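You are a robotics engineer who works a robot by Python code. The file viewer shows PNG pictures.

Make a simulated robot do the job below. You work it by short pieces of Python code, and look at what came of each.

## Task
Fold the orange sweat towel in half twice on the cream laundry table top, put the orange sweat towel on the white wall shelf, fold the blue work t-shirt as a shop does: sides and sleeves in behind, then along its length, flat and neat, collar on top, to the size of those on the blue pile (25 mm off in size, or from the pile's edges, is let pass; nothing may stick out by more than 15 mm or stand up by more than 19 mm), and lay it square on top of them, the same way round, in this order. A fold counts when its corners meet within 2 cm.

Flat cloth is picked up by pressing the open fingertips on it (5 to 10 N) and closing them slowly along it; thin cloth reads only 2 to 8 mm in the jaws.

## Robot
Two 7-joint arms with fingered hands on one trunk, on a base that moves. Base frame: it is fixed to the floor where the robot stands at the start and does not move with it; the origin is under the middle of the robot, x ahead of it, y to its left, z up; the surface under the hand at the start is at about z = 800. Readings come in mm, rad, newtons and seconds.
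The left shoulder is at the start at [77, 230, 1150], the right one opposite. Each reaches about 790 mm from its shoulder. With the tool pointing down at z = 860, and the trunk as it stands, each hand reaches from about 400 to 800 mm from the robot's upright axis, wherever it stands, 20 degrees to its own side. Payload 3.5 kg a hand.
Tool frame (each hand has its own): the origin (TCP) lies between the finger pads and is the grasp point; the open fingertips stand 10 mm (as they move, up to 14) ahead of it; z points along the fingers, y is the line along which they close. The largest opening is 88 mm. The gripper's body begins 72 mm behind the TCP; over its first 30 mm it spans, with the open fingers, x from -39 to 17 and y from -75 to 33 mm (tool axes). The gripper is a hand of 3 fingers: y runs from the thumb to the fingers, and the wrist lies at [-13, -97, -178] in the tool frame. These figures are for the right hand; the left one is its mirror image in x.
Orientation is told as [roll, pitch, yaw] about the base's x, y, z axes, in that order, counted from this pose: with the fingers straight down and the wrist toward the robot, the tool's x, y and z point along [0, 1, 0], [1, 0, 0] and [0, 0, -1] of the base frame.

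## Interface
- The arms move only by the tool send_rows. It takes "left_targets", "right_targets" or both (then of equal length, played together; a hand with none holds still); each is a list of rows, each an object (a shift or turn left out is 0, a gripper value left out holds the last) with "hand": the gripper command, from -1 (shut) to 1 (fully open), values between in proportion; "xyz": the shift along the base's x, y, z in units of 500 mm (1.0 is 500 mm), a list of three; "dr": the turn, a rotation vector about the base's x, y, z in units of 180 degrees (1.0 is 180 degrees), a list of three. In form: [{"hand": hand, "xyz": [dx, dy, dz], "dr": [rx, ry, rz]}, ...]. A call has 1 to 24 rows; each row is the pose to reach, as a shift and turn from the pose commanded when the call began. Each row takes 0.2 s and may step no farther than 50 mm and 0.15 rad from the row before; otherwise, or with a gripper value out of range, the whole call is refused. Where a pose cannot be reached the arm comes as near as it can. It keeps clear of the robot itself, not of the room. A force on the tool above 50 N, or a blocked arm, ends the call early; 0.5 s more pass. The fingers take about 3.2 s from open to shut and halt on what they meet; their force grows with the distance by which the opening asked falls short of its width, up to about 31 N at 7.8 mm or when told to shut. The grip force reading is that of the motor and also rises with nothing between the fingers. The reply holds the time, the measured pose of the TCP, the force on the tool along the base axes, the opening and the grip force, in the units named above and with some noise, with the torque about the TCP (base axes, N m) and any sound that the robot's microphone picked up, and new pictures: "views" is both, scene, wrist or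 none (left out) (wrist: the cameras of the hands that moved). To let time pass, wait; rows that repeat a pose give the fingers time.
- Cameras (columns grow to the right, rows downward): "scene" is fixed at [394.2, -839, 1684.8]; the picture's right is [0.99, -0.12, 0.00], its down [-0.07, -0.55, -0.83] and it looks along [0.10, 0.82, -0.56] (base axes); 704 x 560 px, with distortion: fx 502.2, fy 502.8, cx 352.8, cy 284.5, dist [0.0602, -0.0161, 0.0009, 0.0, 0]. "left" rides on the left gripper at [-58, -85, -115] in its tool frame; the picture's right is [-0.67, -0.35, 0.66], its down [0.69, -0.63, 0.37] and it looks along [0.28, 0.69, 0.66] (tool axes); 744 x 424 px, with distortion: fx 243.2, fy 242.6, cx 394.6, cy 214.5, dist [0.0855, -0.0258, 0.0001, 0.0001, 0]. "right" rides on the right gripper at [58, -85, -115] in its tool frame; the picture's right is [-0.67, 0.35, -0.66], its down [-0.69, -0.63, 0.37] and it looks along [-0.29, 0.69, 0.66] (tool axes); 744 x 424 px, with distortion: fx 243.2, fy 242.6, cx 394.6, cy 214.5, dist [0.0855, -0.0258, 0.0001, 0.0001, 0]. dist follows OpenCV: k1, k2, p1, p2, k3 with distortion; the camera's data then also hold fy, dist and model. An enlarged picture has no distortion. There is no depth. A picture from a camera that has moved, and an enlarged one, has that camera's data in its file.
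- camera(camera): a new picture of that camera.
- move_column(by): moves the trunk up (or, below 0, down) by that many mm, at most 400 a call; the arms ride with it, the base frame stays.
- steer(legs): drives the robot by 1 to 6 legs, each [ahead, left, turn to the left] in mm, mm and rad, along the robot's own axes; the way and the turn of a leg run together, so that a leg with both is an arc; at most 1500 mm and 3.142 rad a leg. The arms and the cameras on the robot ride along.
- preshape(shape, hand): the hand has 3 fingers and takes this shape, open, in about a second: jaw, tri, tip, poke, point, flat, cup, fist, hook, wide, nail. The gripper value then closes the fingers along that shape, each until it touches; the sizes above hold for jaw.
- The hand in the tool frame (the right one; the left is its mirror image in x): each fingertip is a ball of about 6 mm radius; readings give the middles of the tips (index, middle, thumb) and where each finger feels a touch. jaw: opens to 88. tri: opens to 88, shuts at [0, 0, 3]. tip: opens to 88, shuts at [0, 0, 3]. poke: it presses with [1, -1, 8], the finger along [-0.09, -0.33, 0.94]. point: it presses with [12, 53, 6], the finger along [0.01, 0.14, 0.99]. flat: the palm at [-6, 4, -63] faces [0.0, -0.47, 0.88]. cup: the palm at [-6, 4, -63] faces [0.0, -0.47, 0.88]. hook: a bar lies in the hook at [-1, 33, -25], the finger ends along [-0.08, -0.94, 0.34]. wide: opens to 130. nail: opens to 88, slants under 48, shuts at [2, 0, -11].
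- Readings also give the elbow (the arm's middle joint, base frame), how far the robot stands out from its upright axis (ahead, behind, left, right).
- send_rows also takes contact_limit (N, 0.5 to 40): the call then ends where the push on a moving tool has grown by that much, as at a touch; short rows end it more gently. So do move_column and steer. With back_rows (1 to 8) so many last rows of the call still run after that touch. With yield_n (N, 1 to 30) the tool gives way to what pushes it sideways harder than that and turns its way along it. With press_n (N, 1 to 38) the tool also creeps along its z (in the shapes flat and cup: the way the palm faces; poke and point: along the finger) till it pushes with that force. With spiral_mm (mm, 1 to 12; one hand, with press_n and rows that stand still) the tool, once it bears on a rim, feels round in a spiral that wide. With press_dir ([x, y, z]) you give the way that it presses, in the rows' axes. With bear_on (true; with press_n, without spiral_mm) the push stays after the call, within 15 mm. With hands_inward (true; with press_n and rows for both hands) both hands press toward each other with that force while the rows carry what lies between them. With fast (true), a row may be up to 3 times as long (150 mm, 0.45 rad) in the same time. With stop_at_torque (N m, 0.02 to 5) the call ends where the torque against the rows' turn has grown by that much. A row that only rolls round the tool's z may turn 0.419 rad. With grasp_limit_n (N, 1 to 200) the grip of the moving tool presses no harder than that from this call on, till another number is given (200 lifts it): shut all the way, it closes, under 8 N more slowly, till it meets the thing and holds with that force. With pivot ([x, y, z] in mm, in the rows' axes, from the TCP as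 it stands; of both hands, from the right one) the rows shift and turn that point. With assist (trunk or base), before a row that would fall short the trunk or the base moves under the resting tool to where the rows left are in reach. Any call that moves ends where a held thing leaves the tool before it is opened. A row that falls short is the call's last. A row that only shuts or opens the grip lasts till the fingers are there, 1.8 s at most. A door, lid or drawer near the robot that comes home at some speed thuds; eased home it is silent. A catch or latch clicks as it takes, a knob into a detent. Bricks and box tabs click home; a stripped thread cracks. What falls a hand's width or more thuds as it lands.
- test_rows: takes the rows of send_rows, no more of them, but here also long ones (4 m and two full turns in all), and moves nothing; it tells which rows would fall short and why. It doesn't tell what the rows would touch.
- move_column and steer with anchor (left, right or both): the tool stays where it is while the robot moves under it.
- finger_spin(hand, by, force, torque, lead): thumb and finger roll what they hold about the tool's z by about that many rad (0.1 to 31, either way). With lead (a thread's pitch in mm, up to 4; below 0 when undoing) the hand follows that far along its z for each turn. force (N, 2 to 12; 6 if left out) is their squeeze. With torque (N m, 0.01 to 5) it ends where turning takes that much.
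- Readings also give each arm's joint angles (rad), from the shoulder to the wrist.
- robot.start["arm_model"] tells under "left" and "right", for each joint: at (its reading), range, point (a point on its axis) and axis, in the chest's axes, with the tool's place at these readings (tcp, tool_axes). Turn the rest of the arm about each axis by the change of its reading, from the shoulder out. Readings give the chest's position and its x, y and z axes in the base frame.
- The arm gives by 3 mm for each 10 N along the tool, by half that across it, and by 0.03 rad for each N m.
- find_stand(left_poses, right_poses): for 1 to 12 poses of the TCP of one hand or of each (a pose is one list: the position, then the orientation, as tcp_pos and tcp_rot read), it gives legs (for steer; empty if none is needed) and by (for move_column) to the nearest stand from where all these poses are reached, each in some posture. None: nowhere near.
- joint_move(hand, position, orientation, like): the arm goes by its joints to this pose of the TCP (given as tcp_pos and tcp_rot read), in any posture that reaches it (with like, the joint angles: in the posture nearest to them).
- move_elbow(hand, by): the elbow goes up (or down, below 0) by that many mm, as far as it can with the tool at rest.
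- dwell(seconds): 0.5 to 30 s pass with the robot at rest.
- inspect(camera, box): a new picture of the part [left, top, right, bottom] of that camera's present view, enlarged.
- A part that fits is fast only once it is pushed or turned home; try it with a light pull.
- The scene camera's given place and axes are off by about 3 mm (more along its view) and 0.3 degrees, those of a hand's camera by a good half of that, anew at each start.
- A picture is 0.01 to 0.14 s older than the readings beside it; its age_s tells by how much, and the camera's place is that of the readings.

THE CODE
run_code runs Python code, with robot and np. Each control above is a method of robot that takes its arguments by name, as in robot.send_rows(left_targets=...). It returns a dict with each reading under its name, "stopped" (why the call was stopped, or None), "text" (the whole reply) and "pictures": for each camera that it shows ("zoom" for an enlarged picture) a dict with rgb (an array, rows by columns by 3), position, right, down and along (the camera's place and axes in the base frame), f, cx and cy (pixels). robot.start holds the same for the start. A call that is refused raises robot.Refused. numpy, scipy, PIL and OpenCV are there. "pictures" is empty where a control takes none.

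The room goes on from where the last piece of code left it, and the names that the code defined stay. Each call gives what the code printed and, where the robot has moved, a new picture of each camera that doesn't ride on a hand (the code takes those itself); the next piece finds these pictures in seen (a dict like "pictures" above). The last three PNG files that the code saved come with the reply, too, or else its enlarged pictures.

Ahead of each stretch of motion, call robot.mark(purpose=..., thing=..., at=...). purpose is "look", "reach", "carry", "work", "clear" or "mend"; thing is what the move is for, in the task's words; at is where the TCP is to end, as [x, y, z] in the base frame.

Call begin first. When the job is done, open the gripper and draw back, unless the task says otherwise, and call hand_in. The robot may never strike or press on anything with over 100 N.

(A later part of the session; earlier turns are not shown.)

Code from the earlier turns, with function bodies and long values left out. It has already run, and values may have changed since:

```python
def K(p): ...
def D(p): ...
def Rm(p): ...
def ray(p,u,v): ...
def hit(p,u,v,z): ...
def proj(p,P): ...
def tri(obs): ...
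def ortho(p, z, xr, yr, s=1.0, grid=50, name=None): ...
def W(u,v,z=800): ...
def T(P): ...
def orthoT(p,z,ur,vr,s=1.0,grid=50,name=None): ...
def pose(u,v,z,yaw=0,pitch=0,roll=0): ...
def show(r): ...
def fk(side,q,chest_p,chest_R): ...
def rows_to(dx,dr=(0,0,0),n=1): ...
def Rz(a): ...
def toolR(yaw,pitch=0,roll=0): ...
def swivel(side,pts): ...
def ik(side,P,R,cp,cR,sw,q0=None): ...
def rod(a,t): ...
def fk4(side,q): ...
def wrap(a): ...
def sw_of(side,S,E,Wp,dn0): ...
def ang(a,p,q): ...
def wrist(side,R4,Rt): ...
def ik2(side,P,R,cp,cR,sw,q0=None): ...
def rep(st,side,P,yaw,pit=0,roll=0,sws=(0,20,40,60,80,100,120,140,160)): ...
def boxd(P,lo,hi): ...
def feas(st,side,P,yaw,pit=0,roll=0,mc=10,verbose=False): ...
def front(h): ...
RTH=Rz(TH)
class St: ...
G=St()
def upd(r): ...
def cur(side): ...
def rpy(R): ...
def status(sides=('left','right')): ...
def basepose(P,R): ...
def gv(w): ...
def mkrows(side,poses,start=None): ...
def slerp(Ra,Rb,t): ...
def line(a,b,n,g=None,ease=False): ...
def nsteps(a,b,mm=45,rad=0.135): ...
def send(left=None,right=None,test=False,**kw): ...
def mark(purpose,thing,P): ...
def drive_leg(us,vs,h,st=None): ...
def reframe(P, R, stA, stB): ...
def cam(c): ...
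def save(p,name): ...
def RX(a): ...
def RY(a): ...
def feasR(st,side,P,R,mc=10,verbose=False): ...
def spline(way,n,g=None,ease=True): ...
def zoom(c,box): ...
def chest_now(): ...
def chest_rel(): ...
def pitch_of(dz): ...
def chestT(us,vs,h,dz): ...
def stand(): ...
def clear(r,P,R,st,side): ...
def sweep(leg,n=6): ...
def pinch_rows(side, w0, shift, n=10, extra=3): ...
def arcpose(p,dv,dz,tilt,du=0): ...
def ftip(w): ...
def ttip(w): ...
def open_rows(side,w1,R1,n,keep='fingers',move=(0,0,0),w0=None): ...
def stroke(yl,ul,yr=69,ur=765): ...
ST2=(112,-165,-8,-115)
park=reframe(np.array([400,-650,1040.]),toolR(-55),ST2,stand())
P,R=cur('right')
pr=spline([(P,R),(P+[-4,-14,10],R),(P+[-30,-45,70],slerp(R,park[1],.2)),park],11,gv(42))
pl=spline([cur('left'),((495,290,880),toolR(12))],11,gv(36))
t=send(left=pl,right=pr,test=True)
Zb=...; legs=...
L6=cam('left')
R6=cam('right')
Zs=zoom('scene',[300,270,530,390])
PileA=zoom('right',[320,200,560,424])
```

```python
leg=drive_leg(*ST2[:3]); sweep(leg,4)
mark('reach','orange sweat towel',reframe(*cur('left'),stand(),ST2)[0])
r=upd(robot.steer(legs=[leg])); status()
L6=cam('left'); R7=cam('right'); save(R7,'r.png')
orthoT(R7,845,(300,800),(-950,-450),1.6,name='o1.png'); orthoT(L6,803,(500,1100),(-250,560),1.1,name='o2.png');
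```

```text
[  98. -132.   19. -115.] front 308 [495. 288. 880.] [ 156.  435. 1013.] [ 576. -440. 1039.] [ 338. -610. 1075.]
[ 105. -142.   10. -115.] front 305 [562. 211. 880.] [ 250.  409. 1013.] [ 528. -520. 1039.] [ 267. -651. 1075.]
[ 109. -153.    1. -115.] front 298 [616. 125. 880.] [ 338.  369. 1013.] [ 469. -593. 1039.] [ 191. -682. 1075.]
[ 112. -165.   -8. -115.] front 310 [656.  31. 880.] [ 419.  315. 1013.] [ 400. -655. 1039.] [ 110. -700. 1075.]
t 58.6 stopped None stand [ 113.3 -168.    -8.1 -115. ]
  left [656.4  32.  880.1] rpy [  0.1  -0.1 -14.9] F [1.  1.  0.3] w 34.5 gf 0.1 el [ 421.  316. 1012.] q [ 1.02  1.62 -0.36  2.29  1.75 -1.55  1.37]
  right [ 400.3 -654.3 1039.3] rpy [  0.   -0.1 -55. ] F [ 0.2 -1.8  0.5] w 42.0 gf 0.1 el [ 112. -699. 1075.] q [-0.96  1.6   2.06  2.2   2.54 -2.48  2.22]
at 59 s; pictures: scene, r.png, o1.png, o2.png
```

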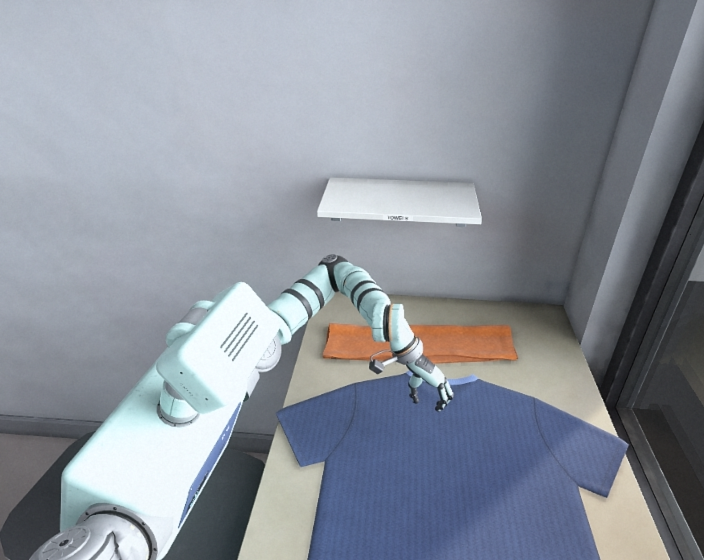

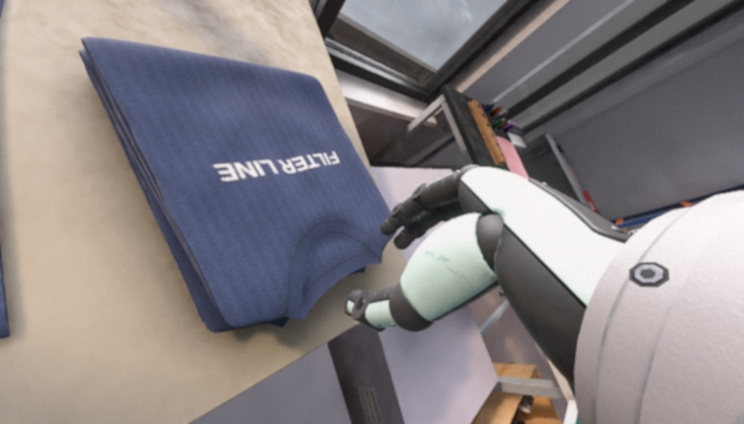

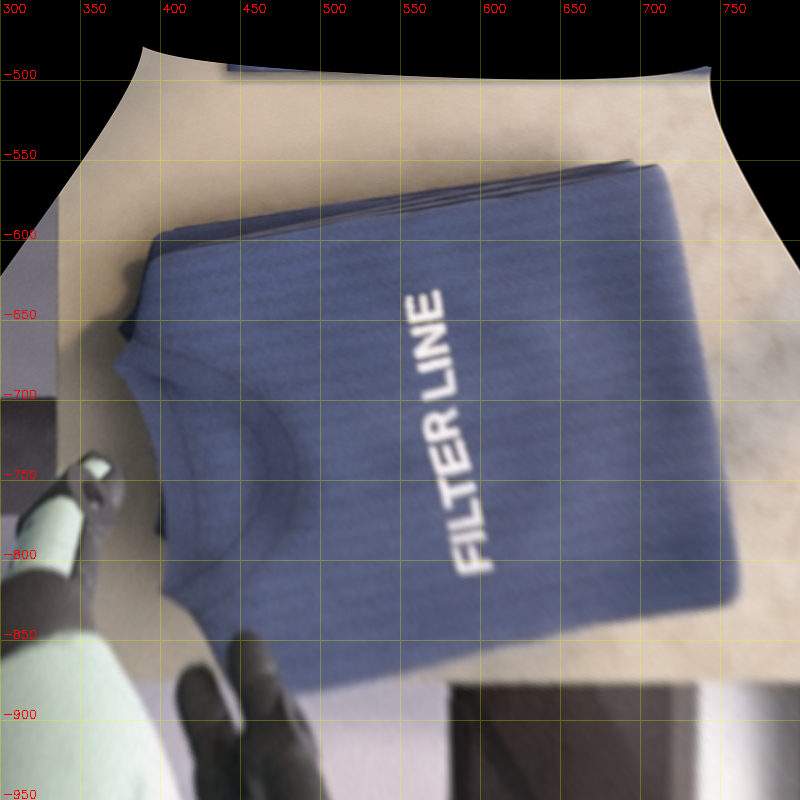

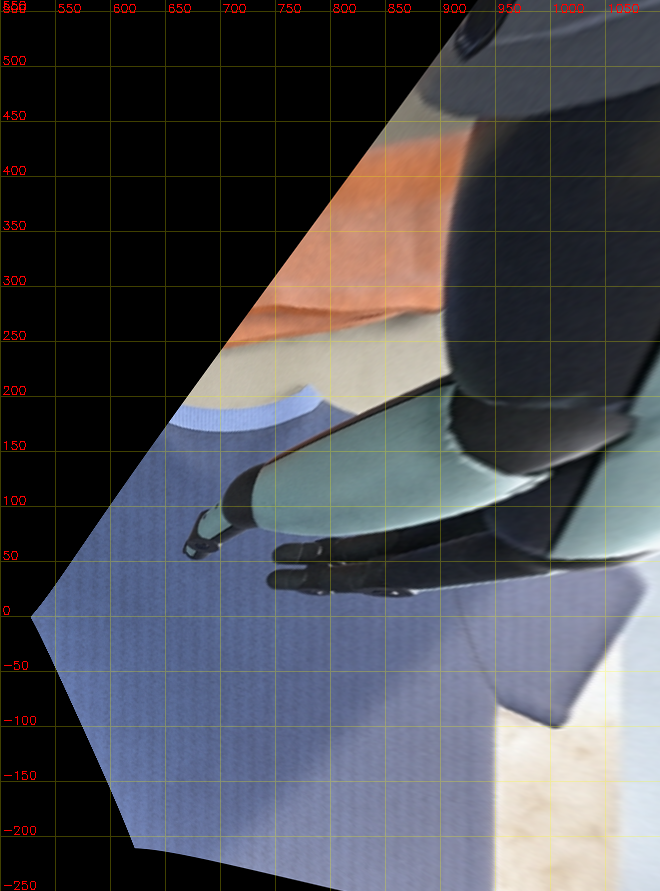

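```python
PileB=zoom('right',[50,10,430,360]); save(PileB,'z0.png')
hov=(np.array([862,337,845.]),toolR(1,-1.5))
pl=spline([cur('left'),((790,230,880),toolR(-4)),hov],11,gv(36))
t=send(left=pl,test=True)
if 'every row' in t['text']:
    mark('reach','orange sweat towel',hov[0])
    send(left=pl); status(['left'])
    L6=cam('left'); save(L6,'l.png')
    orthoT(L6,808,(740,960),(200,460),3,name='o1.png')
```

```text
every row is in reach
t 62.0 stopped None stand [ 113.3 -168.    -8.1 -115. ]
  left [862.1 336.6 844.2] rpy [-0.2 -1.4  1. ] F [-0.1  1.3  0.9] w 34.5 gf 0.0 el [487. 269. 965.] q [ 1.22  1.3  -0.35  0.79  1.66 -1.36  0.2 ]
at 62 s; pictures: scene, z0.png, l.png, o1.png
```

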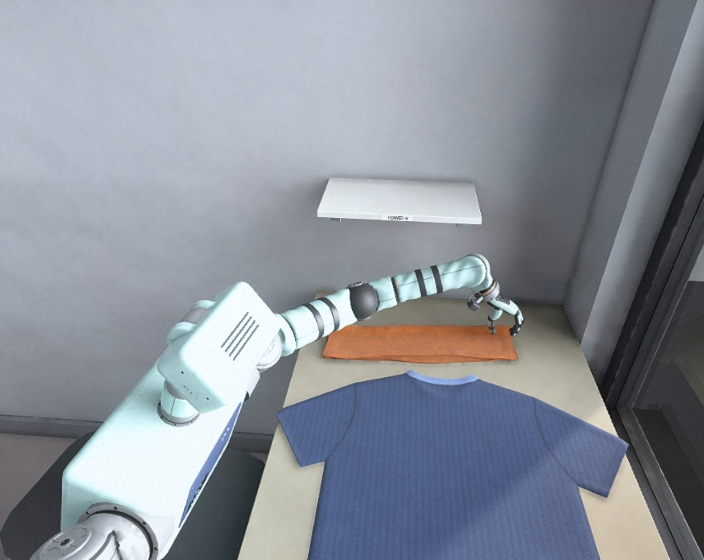

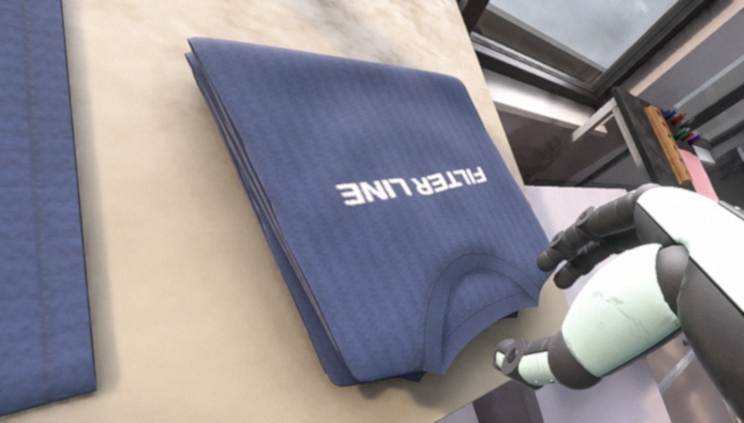

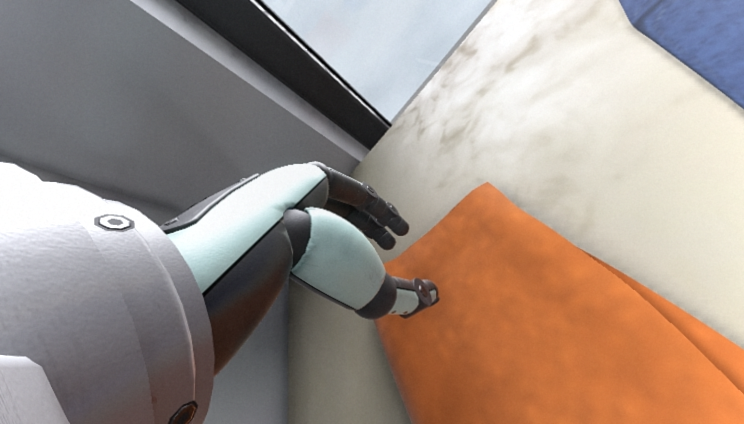

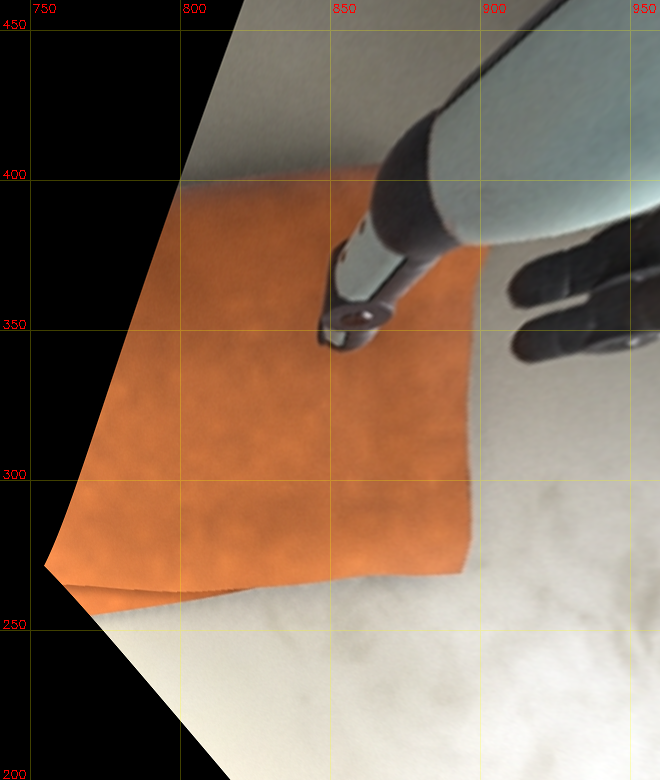

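```python
g=(np.array([866,337,819.]),toolR(1,-2.3))
mark('reach','orange sweat towel',g[0])
send(left=line(cur('left'),g,3)); 
send(left=[cur('left')]*6,press_n=7); status(['left']); print(G.last['left_fingertips'])
if G.last['left_force'][2]>5.5:
    mark('work','orange sweat towel',g[0]-[11,0,3])
    send(left=pinch_rows('left',35,-11,n=9),press_n=7); status(['left']); print(G.last['left_fingertips'])
    save(zoom('left',[300,130,560,370]),'l.png'); Zs=zoom('scene',[300,270,530,390]); orthoT(Zs,807,(330,930),(200,450),1.8,name='o1.png'); save(zoom('scene',[460,290,540,380]),'z1.png')
```

```text
t 64.7 stopped None stand [ 113.3 -168.    -8.  -115. ]
  left [866.2 336.9 816. ] rpy [-0.1 -2.3  1. ] F [0.5 2.2 5.9] w 36.3 gf 0.0 el [486. 267. 951.] q [ 1.18  1.27 -0.34  0.77  1.64 -1.27  0.15]
[[-5.2, 23.6, 2.9], [8.8, 24.4, 3.0], [-0.5, -25.4, 2.1]]
t 67.4 stopped None stand [ 113.3 -168.    -8.  -115. ]
  left [854.9 336.1 815.8] rpy [-0.1 -2.5  1. ] F [3.7 2.3 8.1] w 6.0 gf 30.7 el [471. 280. 949.] q [ 1.09  1.31 -0.32  0.88  1.66 -1.26  0.21]
[[-5.9, 8.8, 3.1], [9.2, 8.3, 1.8], [-1.8, -4.5, -0.2]]
at 67 s; pictures: scene, l.png, o1.png, z1.png
```

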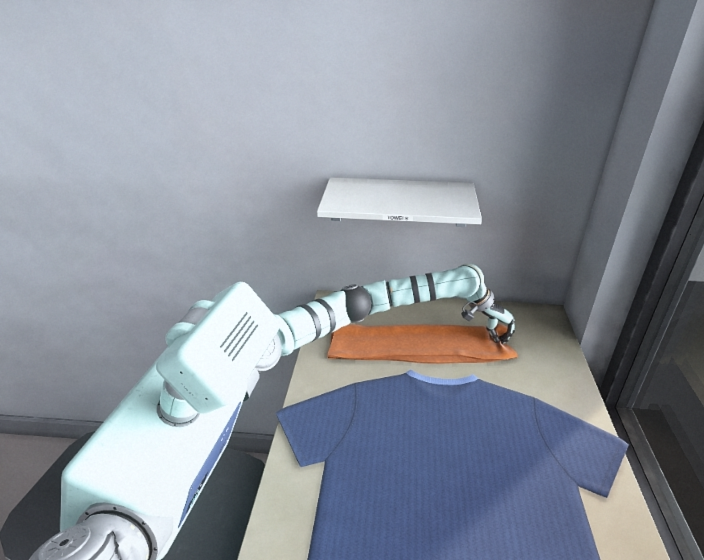

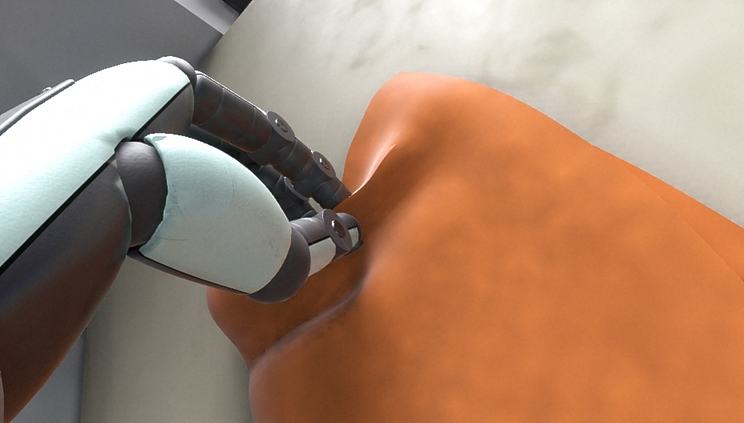

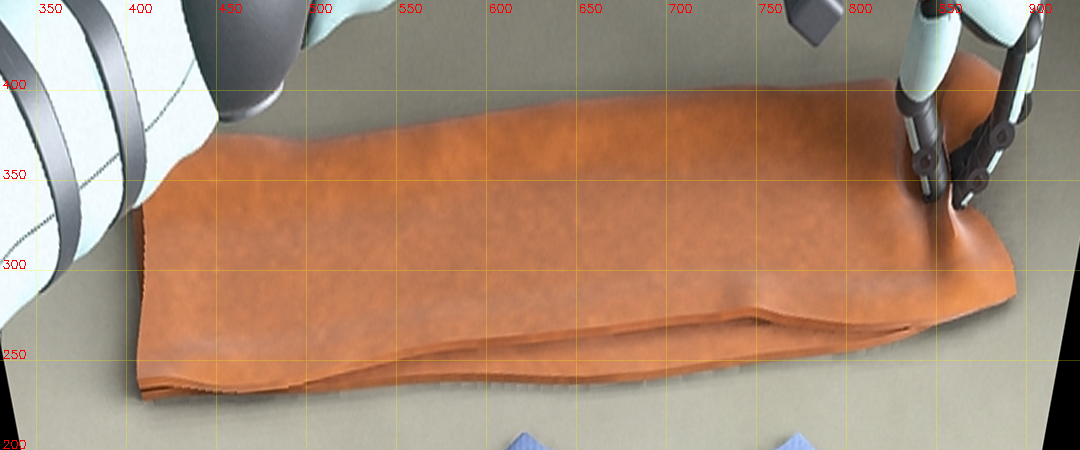

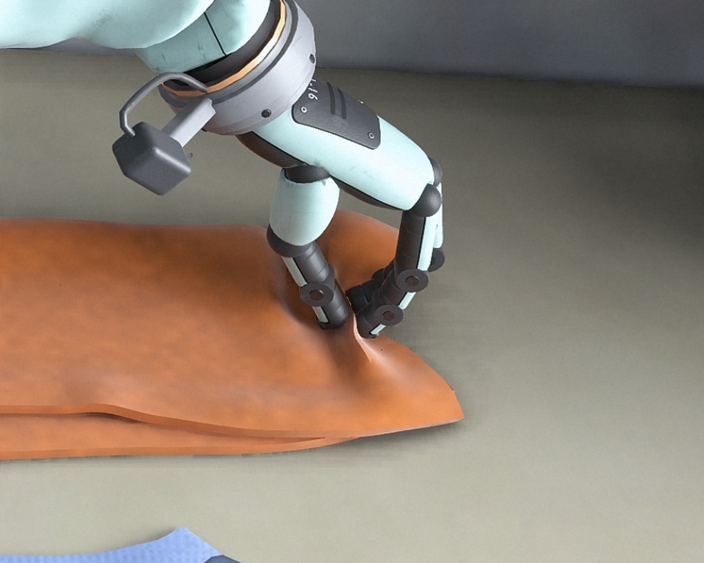

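```python
P,R=cur('left')
pl=spline([(P,R),(P+[-4,0,25],R),(P+[-22,-2,55],RY(-5)@R)],6)
mark('work','orange sweat towel',pl[-1][0])
send(left=pl); status(['left'])
save(zoom('left',[300,130,560,370]),'l.png'); save(zoom('scene',[450,280,540,380]),'z1.png')
```

```text
t 69.7 stopped None stand [ 113.3 -168.    -8.  -115. ]
  left [832.7 334.9 867.1] rpy [-0.2 -7.4  1.1] F [-0.1  1.1  1.2] w 4.8 gf 31.0 el [432. 310. 971.] q [ 0.92  1.48 -0.22  1.12  1.73 -1.22  0.33]
at 70 s; pictures: scene, l.png, z1.png
```

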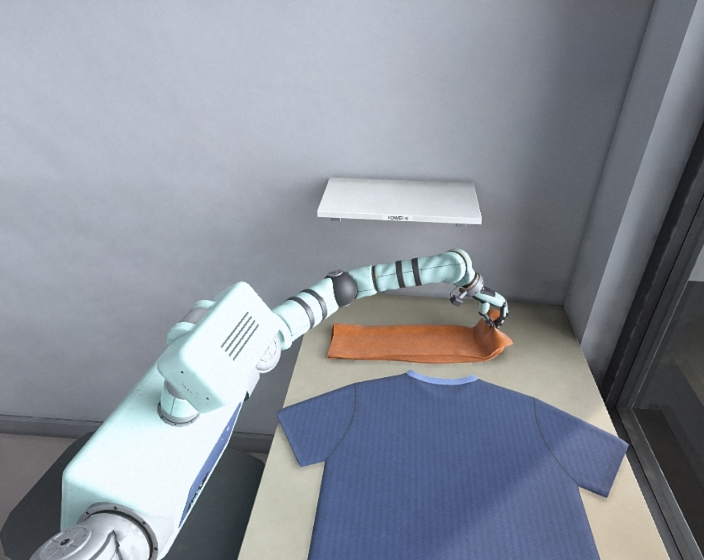

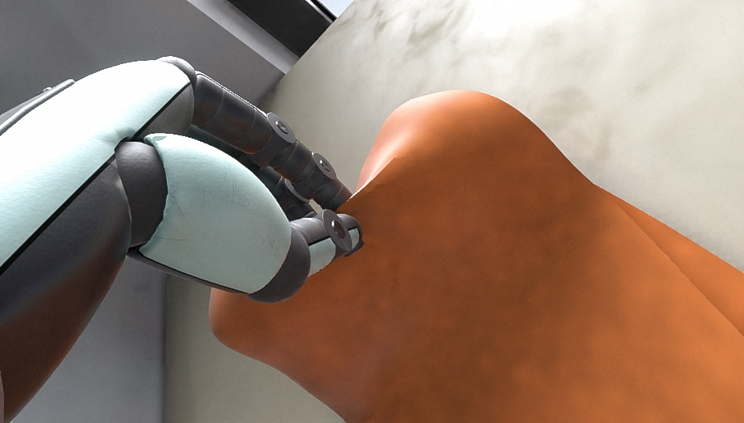

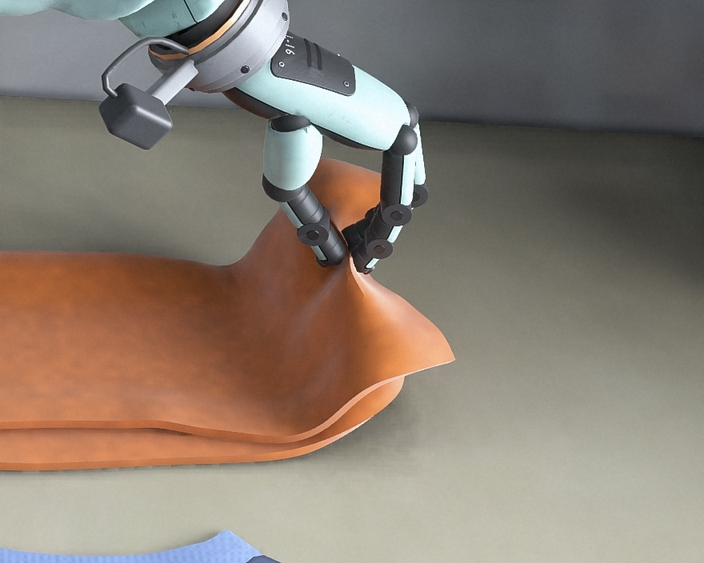

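```python
P,R=cur('left')
pl=spline([(P,R),((760,326,900),toolR(1,-12)),((650,314,912),toolR(1,-17)),((560,304,898),toolR(1,-21)),((510,298,870),toolR(1,-24))],15)
for p in pl[::3]+[pl[-1]]: print(np.round(p[0]),feasR(stand(),'left',p[0],p[1]))
t=send(left=pl,test=True)
if 'every row' in t['text']:
    mark('work','orange sweat towel',pl[-1][0])
    send(left=pl); status(['left'])
    L6=cam('left'); save(L6,'l.png'); save(zoom('scene',[310,280,450,380]),'z1.png'); orthoT(L6,808,(330,630),(180,440),2.5,name='o1.png')
```

```text
[818. 333. 876.] [15, 30, 45, 60, 75, 90, 105]
[759. 326. 900.] [45, 60, 75, 90, 105]
[684. 318. 911.] [45, 60, 75, 90]
[607. 309. 908.] [45, 60, 75, 90]
[541. 302. 891.] [30, 45, 60, 75, 90]
[510. 298. 870.] [30, 45, 60, 75, 90]
every row is in reach
t 73.3 stopped None stand [ 113.3 -168.    -8.1 -115. ]
  left [509.5 297.2 870.6] rpy [  0.3 -24.    0.8] F [1.4 0.4 0.3] w 4.8 gf 31.5 el [114. 277. 830.] q [-0.42  0.65  1.3   2.4   1.75 -1.35  0.38]
at 73 s; pictures: scene, l.png, z1.png, o1.png
```

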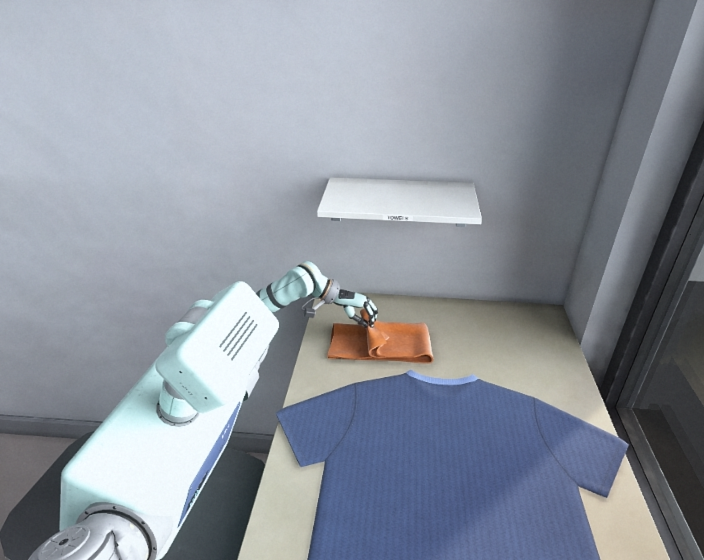

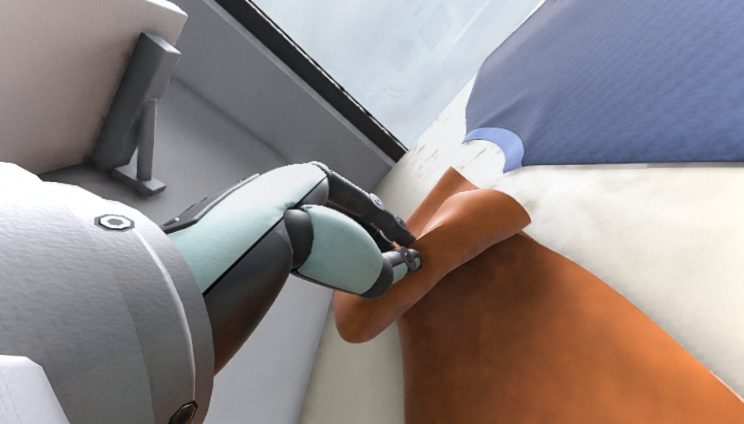

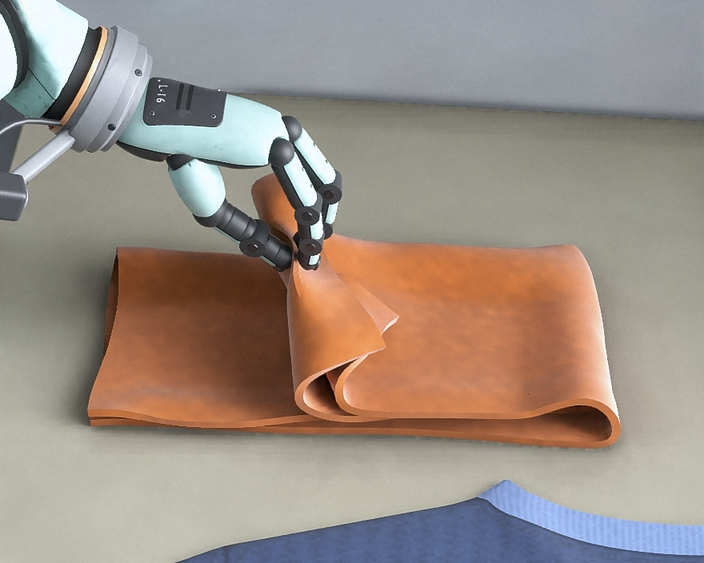

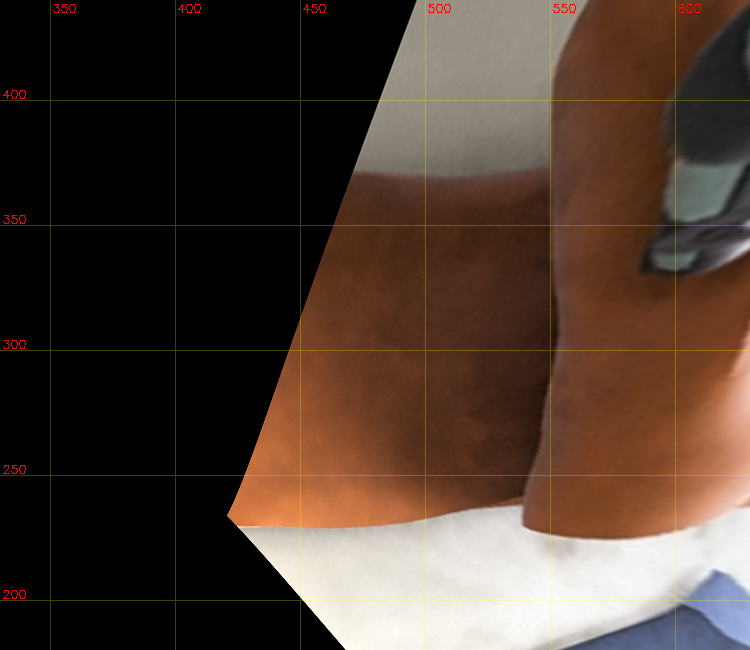

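```python
Zs=zoom('scene',[310,280,450,380])
def onv(p,x,y,v):
    d=RTH.T@ray(p,x,y); o=T(p['position']); return o+d*(v-o[1])/d[1]
print('near corner',T(hit(Zs,89,418,804.5)),'fold open side bottom',T(hit(Zs,600,447,800)))
for nm,(x,y) in dict(foldfar=(620,432),foldtop=(585,400),Sfront=(295,400),Sbot=(335,420),cornerA=(384,347),cornerB=(398,318)).items():
    print(nm,[np.round(onv(Zs,x,y,v)) for v in(232,245)])
print('fold closed side',T(hit(Zs,577,247,820)),T(hit(Zs,118,247,814)))
print('tips in scene',proj(Zs,RTH@cur('left')[0]))
```

```text
near corner [407.60315431 235.68840697 804.5       ] fold open side bottom [669.01097929 245.80814493 800.        ]
foldfar [array([677., 232., 823.]), array([678., 245., 812.])]
foldtop [array([658., 232., 843.]), array([659., 245., 832.])]
Sfront [array([514., 232., 830.]), array([513., 245., 818.])]
Sbot [array([534., 232., 818.]), array([534., 245., 806.])]
cornerA [array([557., 232., 868.]), array([557., 245., 857.])]
cornerB [array([563., 232., 887.]), array([563., 245., 877.])]
fold closed side [657.86313298 384.3213664  820.        ] [405.15827844 365.81556173 814.        ]
tips in scene [[298.06465606 255.67354778]]
at 73 s; pictures: 160_zoom.png
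```

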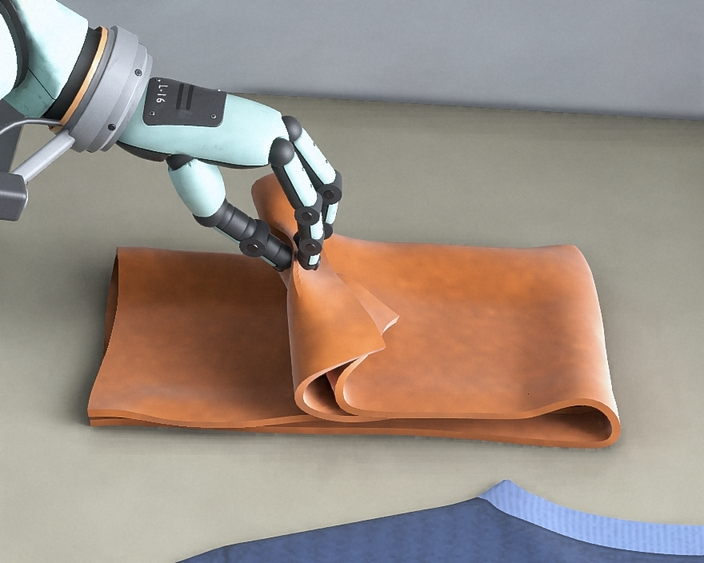

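```python
P,R=cur('left'); e=(np.array([459,298,866.]),toolR(-3,-24))
pl=line((P,R),e,5,ease=True)
t=send(left=pl,test=True)
if 'every row' in t['text']:
    mark('work','orange sweat towel',e[0])
    send(left=pl); status(['left'])
    Zs=zoom('scene',[310,280,450,380]); save(Zs,'z1.png')
```

```text
every row is in reach
t 74.9 stopped None stand [ 113.3 -168.    -8.  -115. ]
  left [459.1 298.6 866.1] rpy [  0.2 -24.   -2.7] F [0.7 0.3 0.7] w 5.1 gf 30.6 el [ 72. 243. 829.] q [-0.51  0.5   1.4   2.4   1.98 -1.36  0.16]
at 75 s; pictures: scene, z1.png
```

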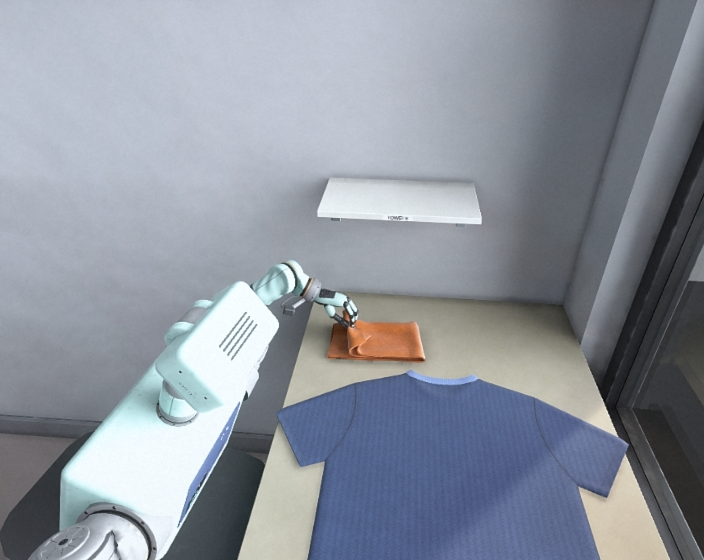

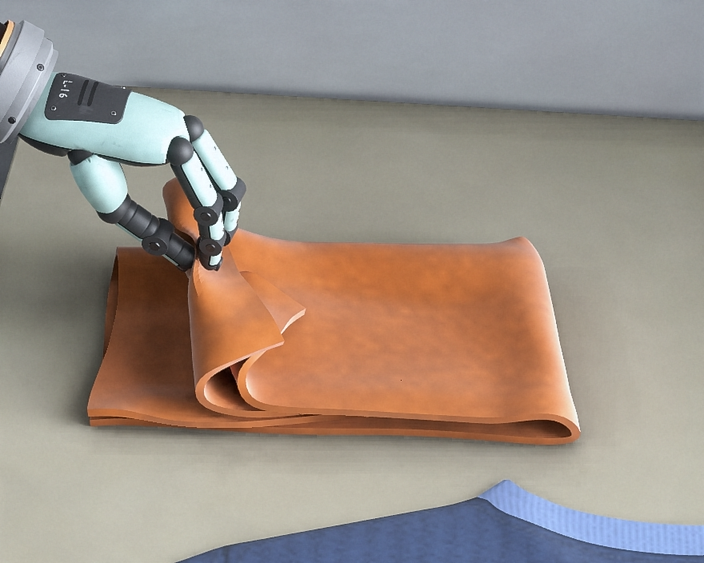

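```python
print(onv(Zs,580,430,245))
P,R=cur('left'); e=(np.array([431,298,832.]),toolR(-3,-28))
pl=spline([(P,R),((443,298,853),toolR(-3,-26)),e],5)
t=send(left=pl,test=True)
if 'every row' in t['text']:
    mark('work','orange sweat towel',e[0])
    send(left=pl); status(['left'])
    Zs=zoom('scene',[310,280,450,380]); save(Zs,'z1.png'); save(zoom('left',[300,100,620,400]),'l.png')
```

```text
[657.97472246 245.         811.28597606]
every row is in reach
t 76.4 stopped None stand [ 113.3 -168.    -8.1 -115. ]
  left [431.  297.5 833. ] rpy [ -0.5 -27.8  -2.9] F [1.  0.6 1.7] w 5.1 gf 30.7 el [ 60. 188. 791.] q [-0.45  0.28  1.4   2.4   2.05 -1.38 -0.06]
at 76 s; pictures: scene, z1.png, l.png
```

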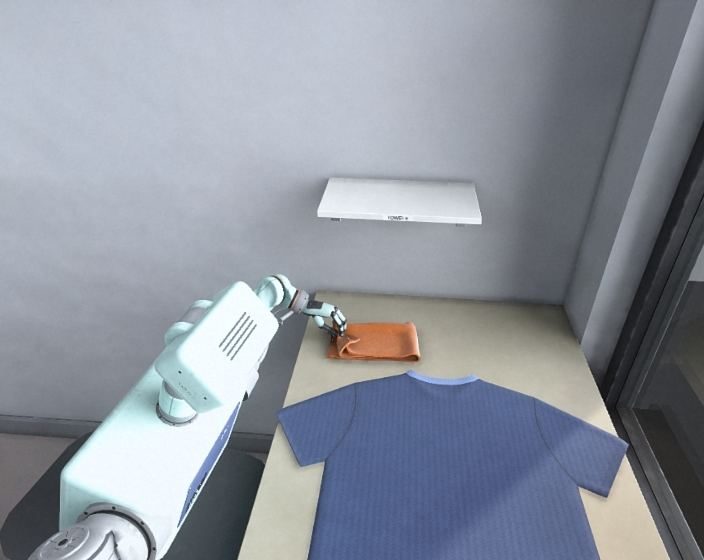

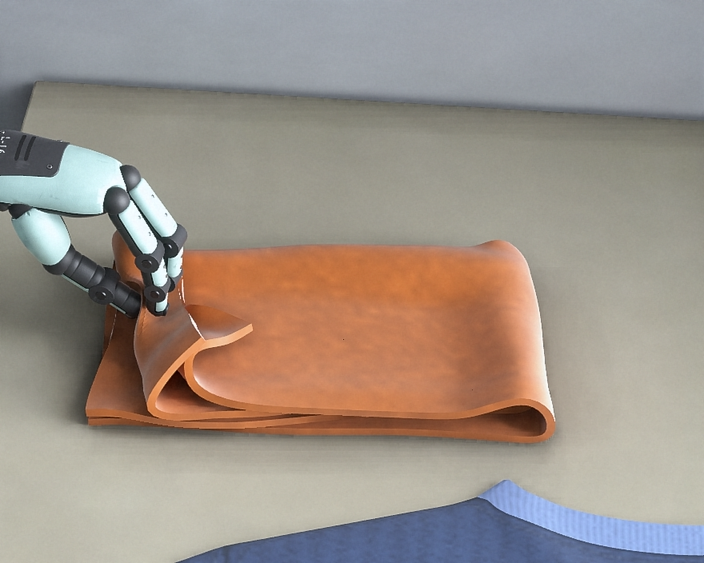

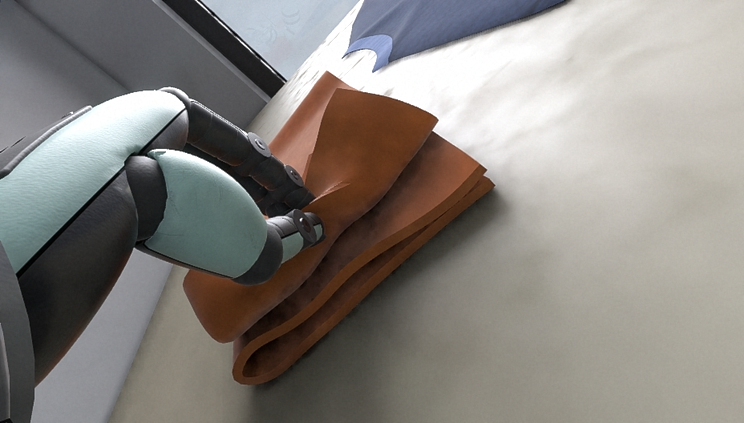

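```python
P,R=cur('left'); e=(P+[10,0,-3],R)
X=e[0]+R@ftip(5); pl=line((P,R),e,3)
for i in range(1,9):
    t=i/8; w=5+(36-5)*t; Rt=slerp(R,toolR(-10,-8),t); pl.append((X+np.array([0,0,6])*t-Rt@ftip(w),Rt,gv(w)))
t=send(left=pl,test=True)
if 'every row' in t['text']:
    mark('clear','orange sweat towel',pl[-1][0])
    send(left=pl); status(['left'])
    Zs=zoom('scene',[310,280,450,380]); save(Zs,'z1.png'); save(zoom('left',[300,100,620,400]),'l.png')
```

```text
every row is in reach
t 79.8 stopped None stand [ 113.3 -168.    -8.  -115. ]
  left [426.7 302.2 835.9] rpy [  0.2  -8.3 -10.4] F [-0.4  0.5  1.6] w 36.0 gf 0.1 el [ 57. 264. 879.] q [-0.66  0.61  1.36  2.33  2.13 -1.51  0.1 ]
at 80 s; pictures: scene, z1.png, l.png
```

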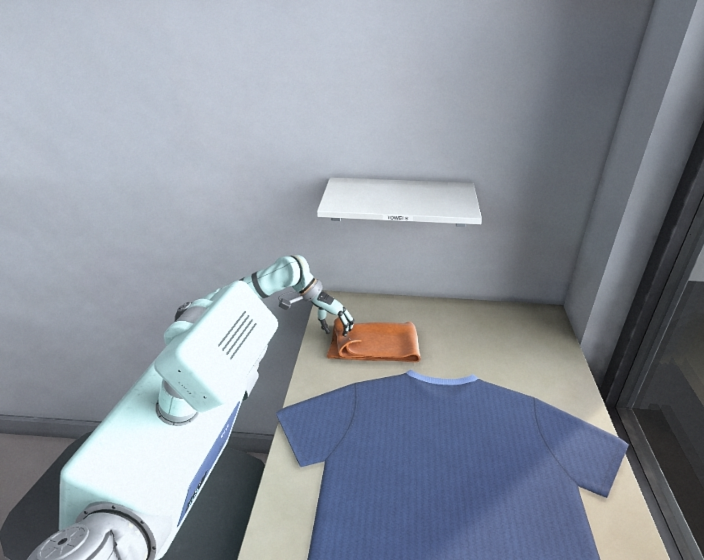

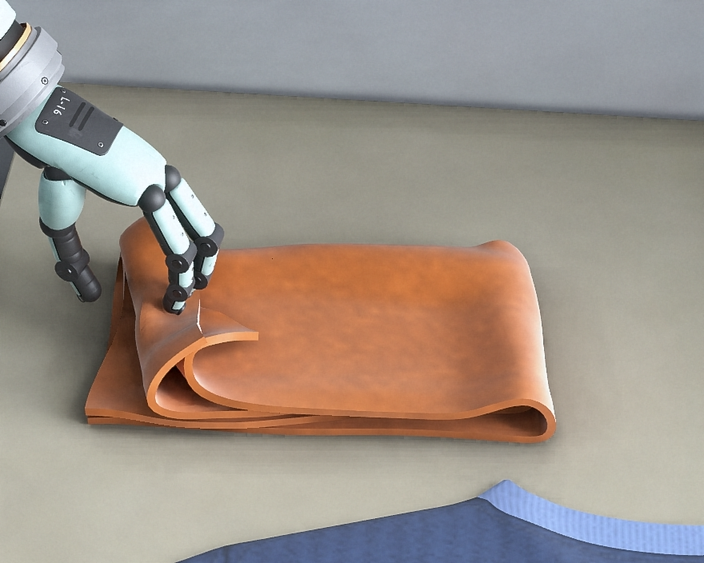

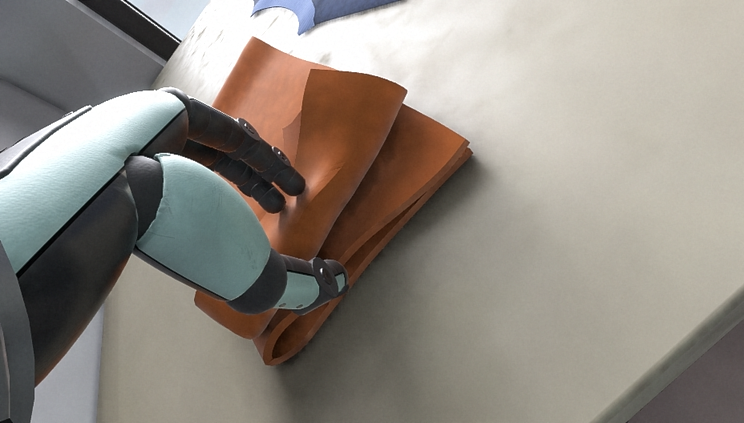

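```python
P,R=cur('left'); R2=toolR(-15,-3)
def tcp_for(X,R,w,f=ftip): return np.array(X,float)-R@f(w)
a=(tcp_for((512,278,862),R2,50),R2)
pl=spline([(P,R),(P+[-3,0,28],R),(P+[25,-8,40],R2),a],8,gv(50))
b=(tcp_for((505,278,828),R2,50),R2); c=(tcp_for((402,278,828),R2,50),R2)
t=send(left=pl+line(a,b,2)+line(b,c,9),test=True)
if 'every row' in t['text']:
    mark('mend','orange sweat towel',a[0])
    send(left=pl); status(['left'])
    Zs=zoom('scene',[310,280,450,380]); save(Zs,'z1.png'); save(cam('left'),'l.png')
```

```text
every row is in reach
t 81.8 stopped None stand [ 113.3 -168.    -8.  -115. ]
  left [482.  286.8 863. ] rpy [  0.1  -2.9 -15. ] F [ 0.7 -0.2  2.5] w 50.4 gf 0.1 el [112. 321. 936.] q [-0.71  0.93  1.35  2.25  2.14 -1.47  0.25]
at 82 s; pictures: scene, z1.png, l.png
```

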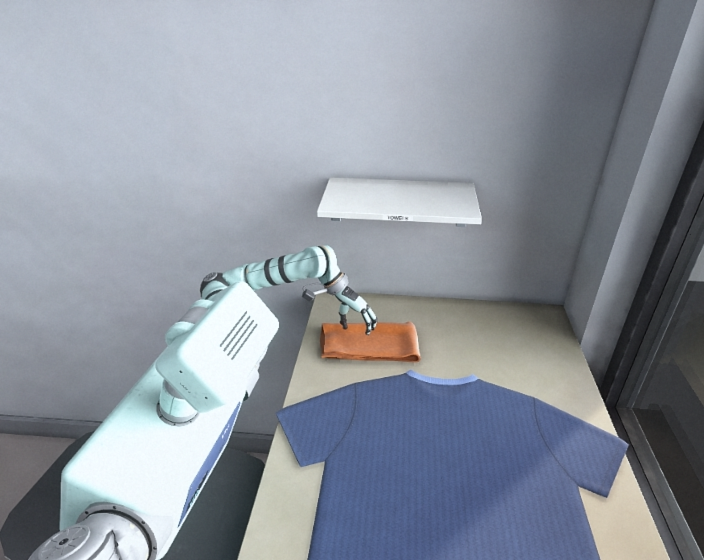

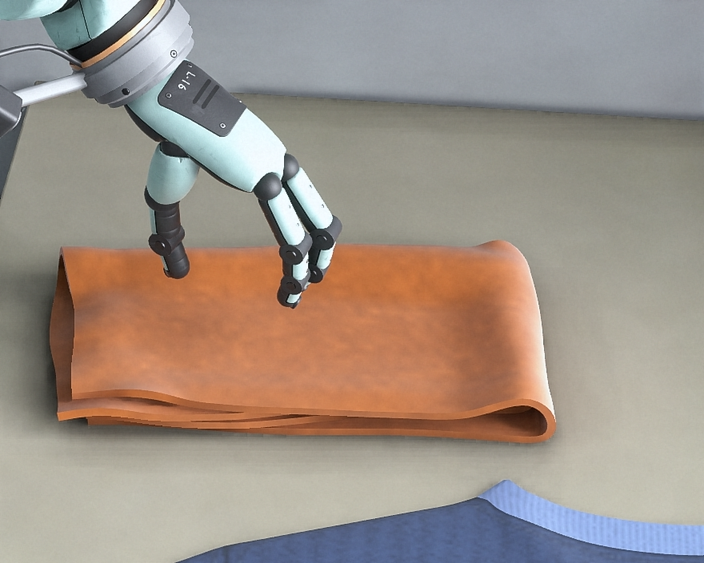

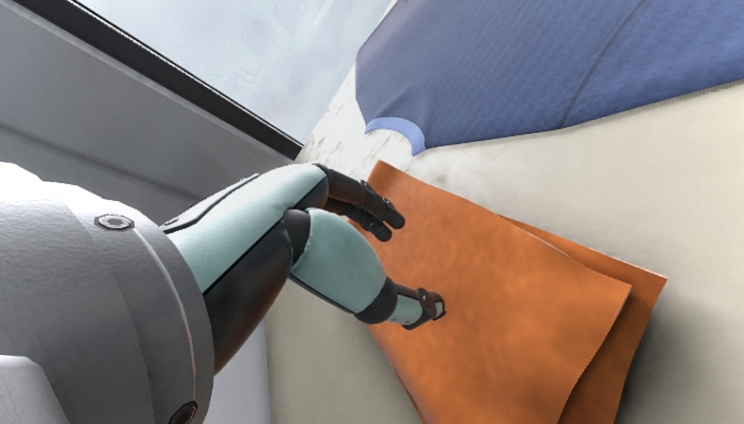

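```python
Za=zoom('scene',[312,325,362,370]); save(Za,'z0.png')
Zl=zoom('left',[560,220,720,380]); save(Zl,'z1.png')
L6=cam('left'); orthoT(L6,812,(330,700),(180,420),2.5,name='o1.png');
```

```text
at 82 s; pictures: z0.png, z1.png, o1.png
```

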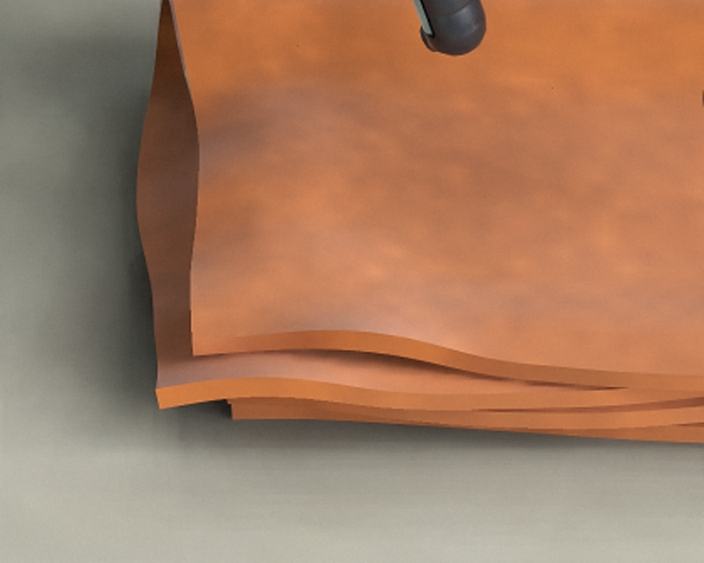

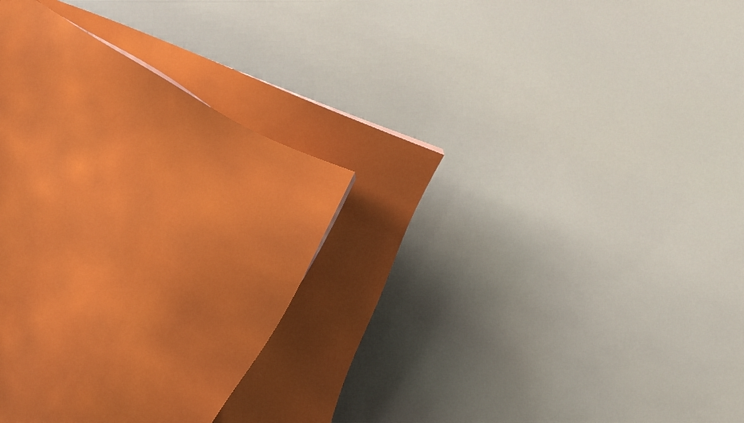

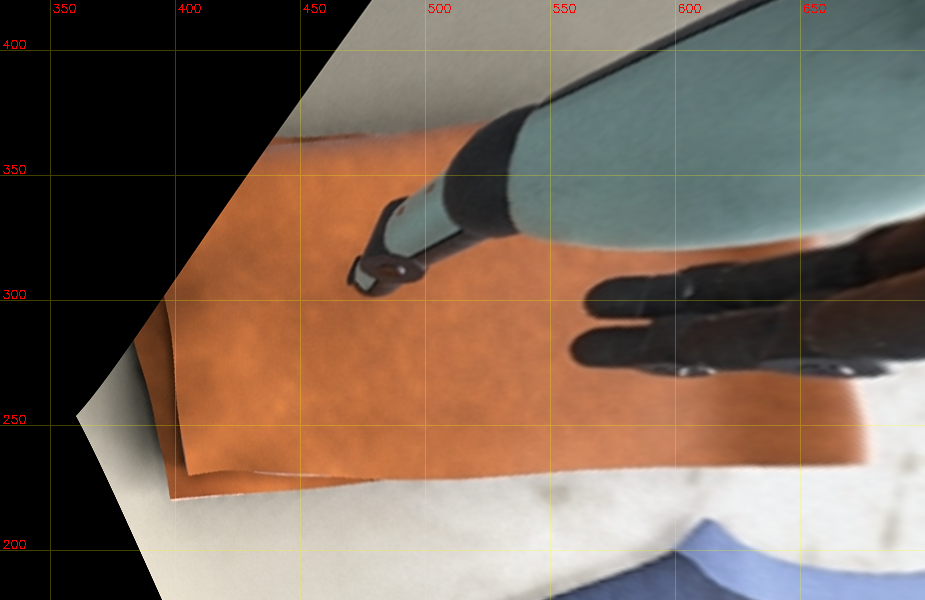

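```python
X3,e3=tri([(Za,157,390),(Zl,443,154)]); X4,e4=tri([(Za,191,340),(Zl,354,172)])
print(T(X3),e3,T(X4),e4)
print('bottom',T(hit(Za,232,419,800)),'second (lower edge)',T(hit(Za,228,402,804.5)))
for z in (812,815,818): print(z,T(hit(Za,157,390,z)),T(hit(Za,191,340,z+6)))
print(T(Zl['position']))
```

```text
[395.46535537 221.73205329 819.3150963 ] [1.5, 1.5] [401.33662628 231.55014454 824.84793127] [1.7, 1.7]
bottom [406.8697421  235.28831196 800.        ] second (lower edge) [406.14457745 235.41923651 804.5       ]
812 [392.54920184 229.30686995 812.        ] [398.39142975 238.51738153 818.        ]
815 [393.16886756 226.0135806  815.        ] [398.99516481 235.16941835 821.        ]
818 [393.78853328 222.72029124 818.        ] [399.59889988 231.82145518 824.        ]
[378.75192697 254.52408101 973.6       ]
at 82 s; pictures: none, as the robot has not moved
```

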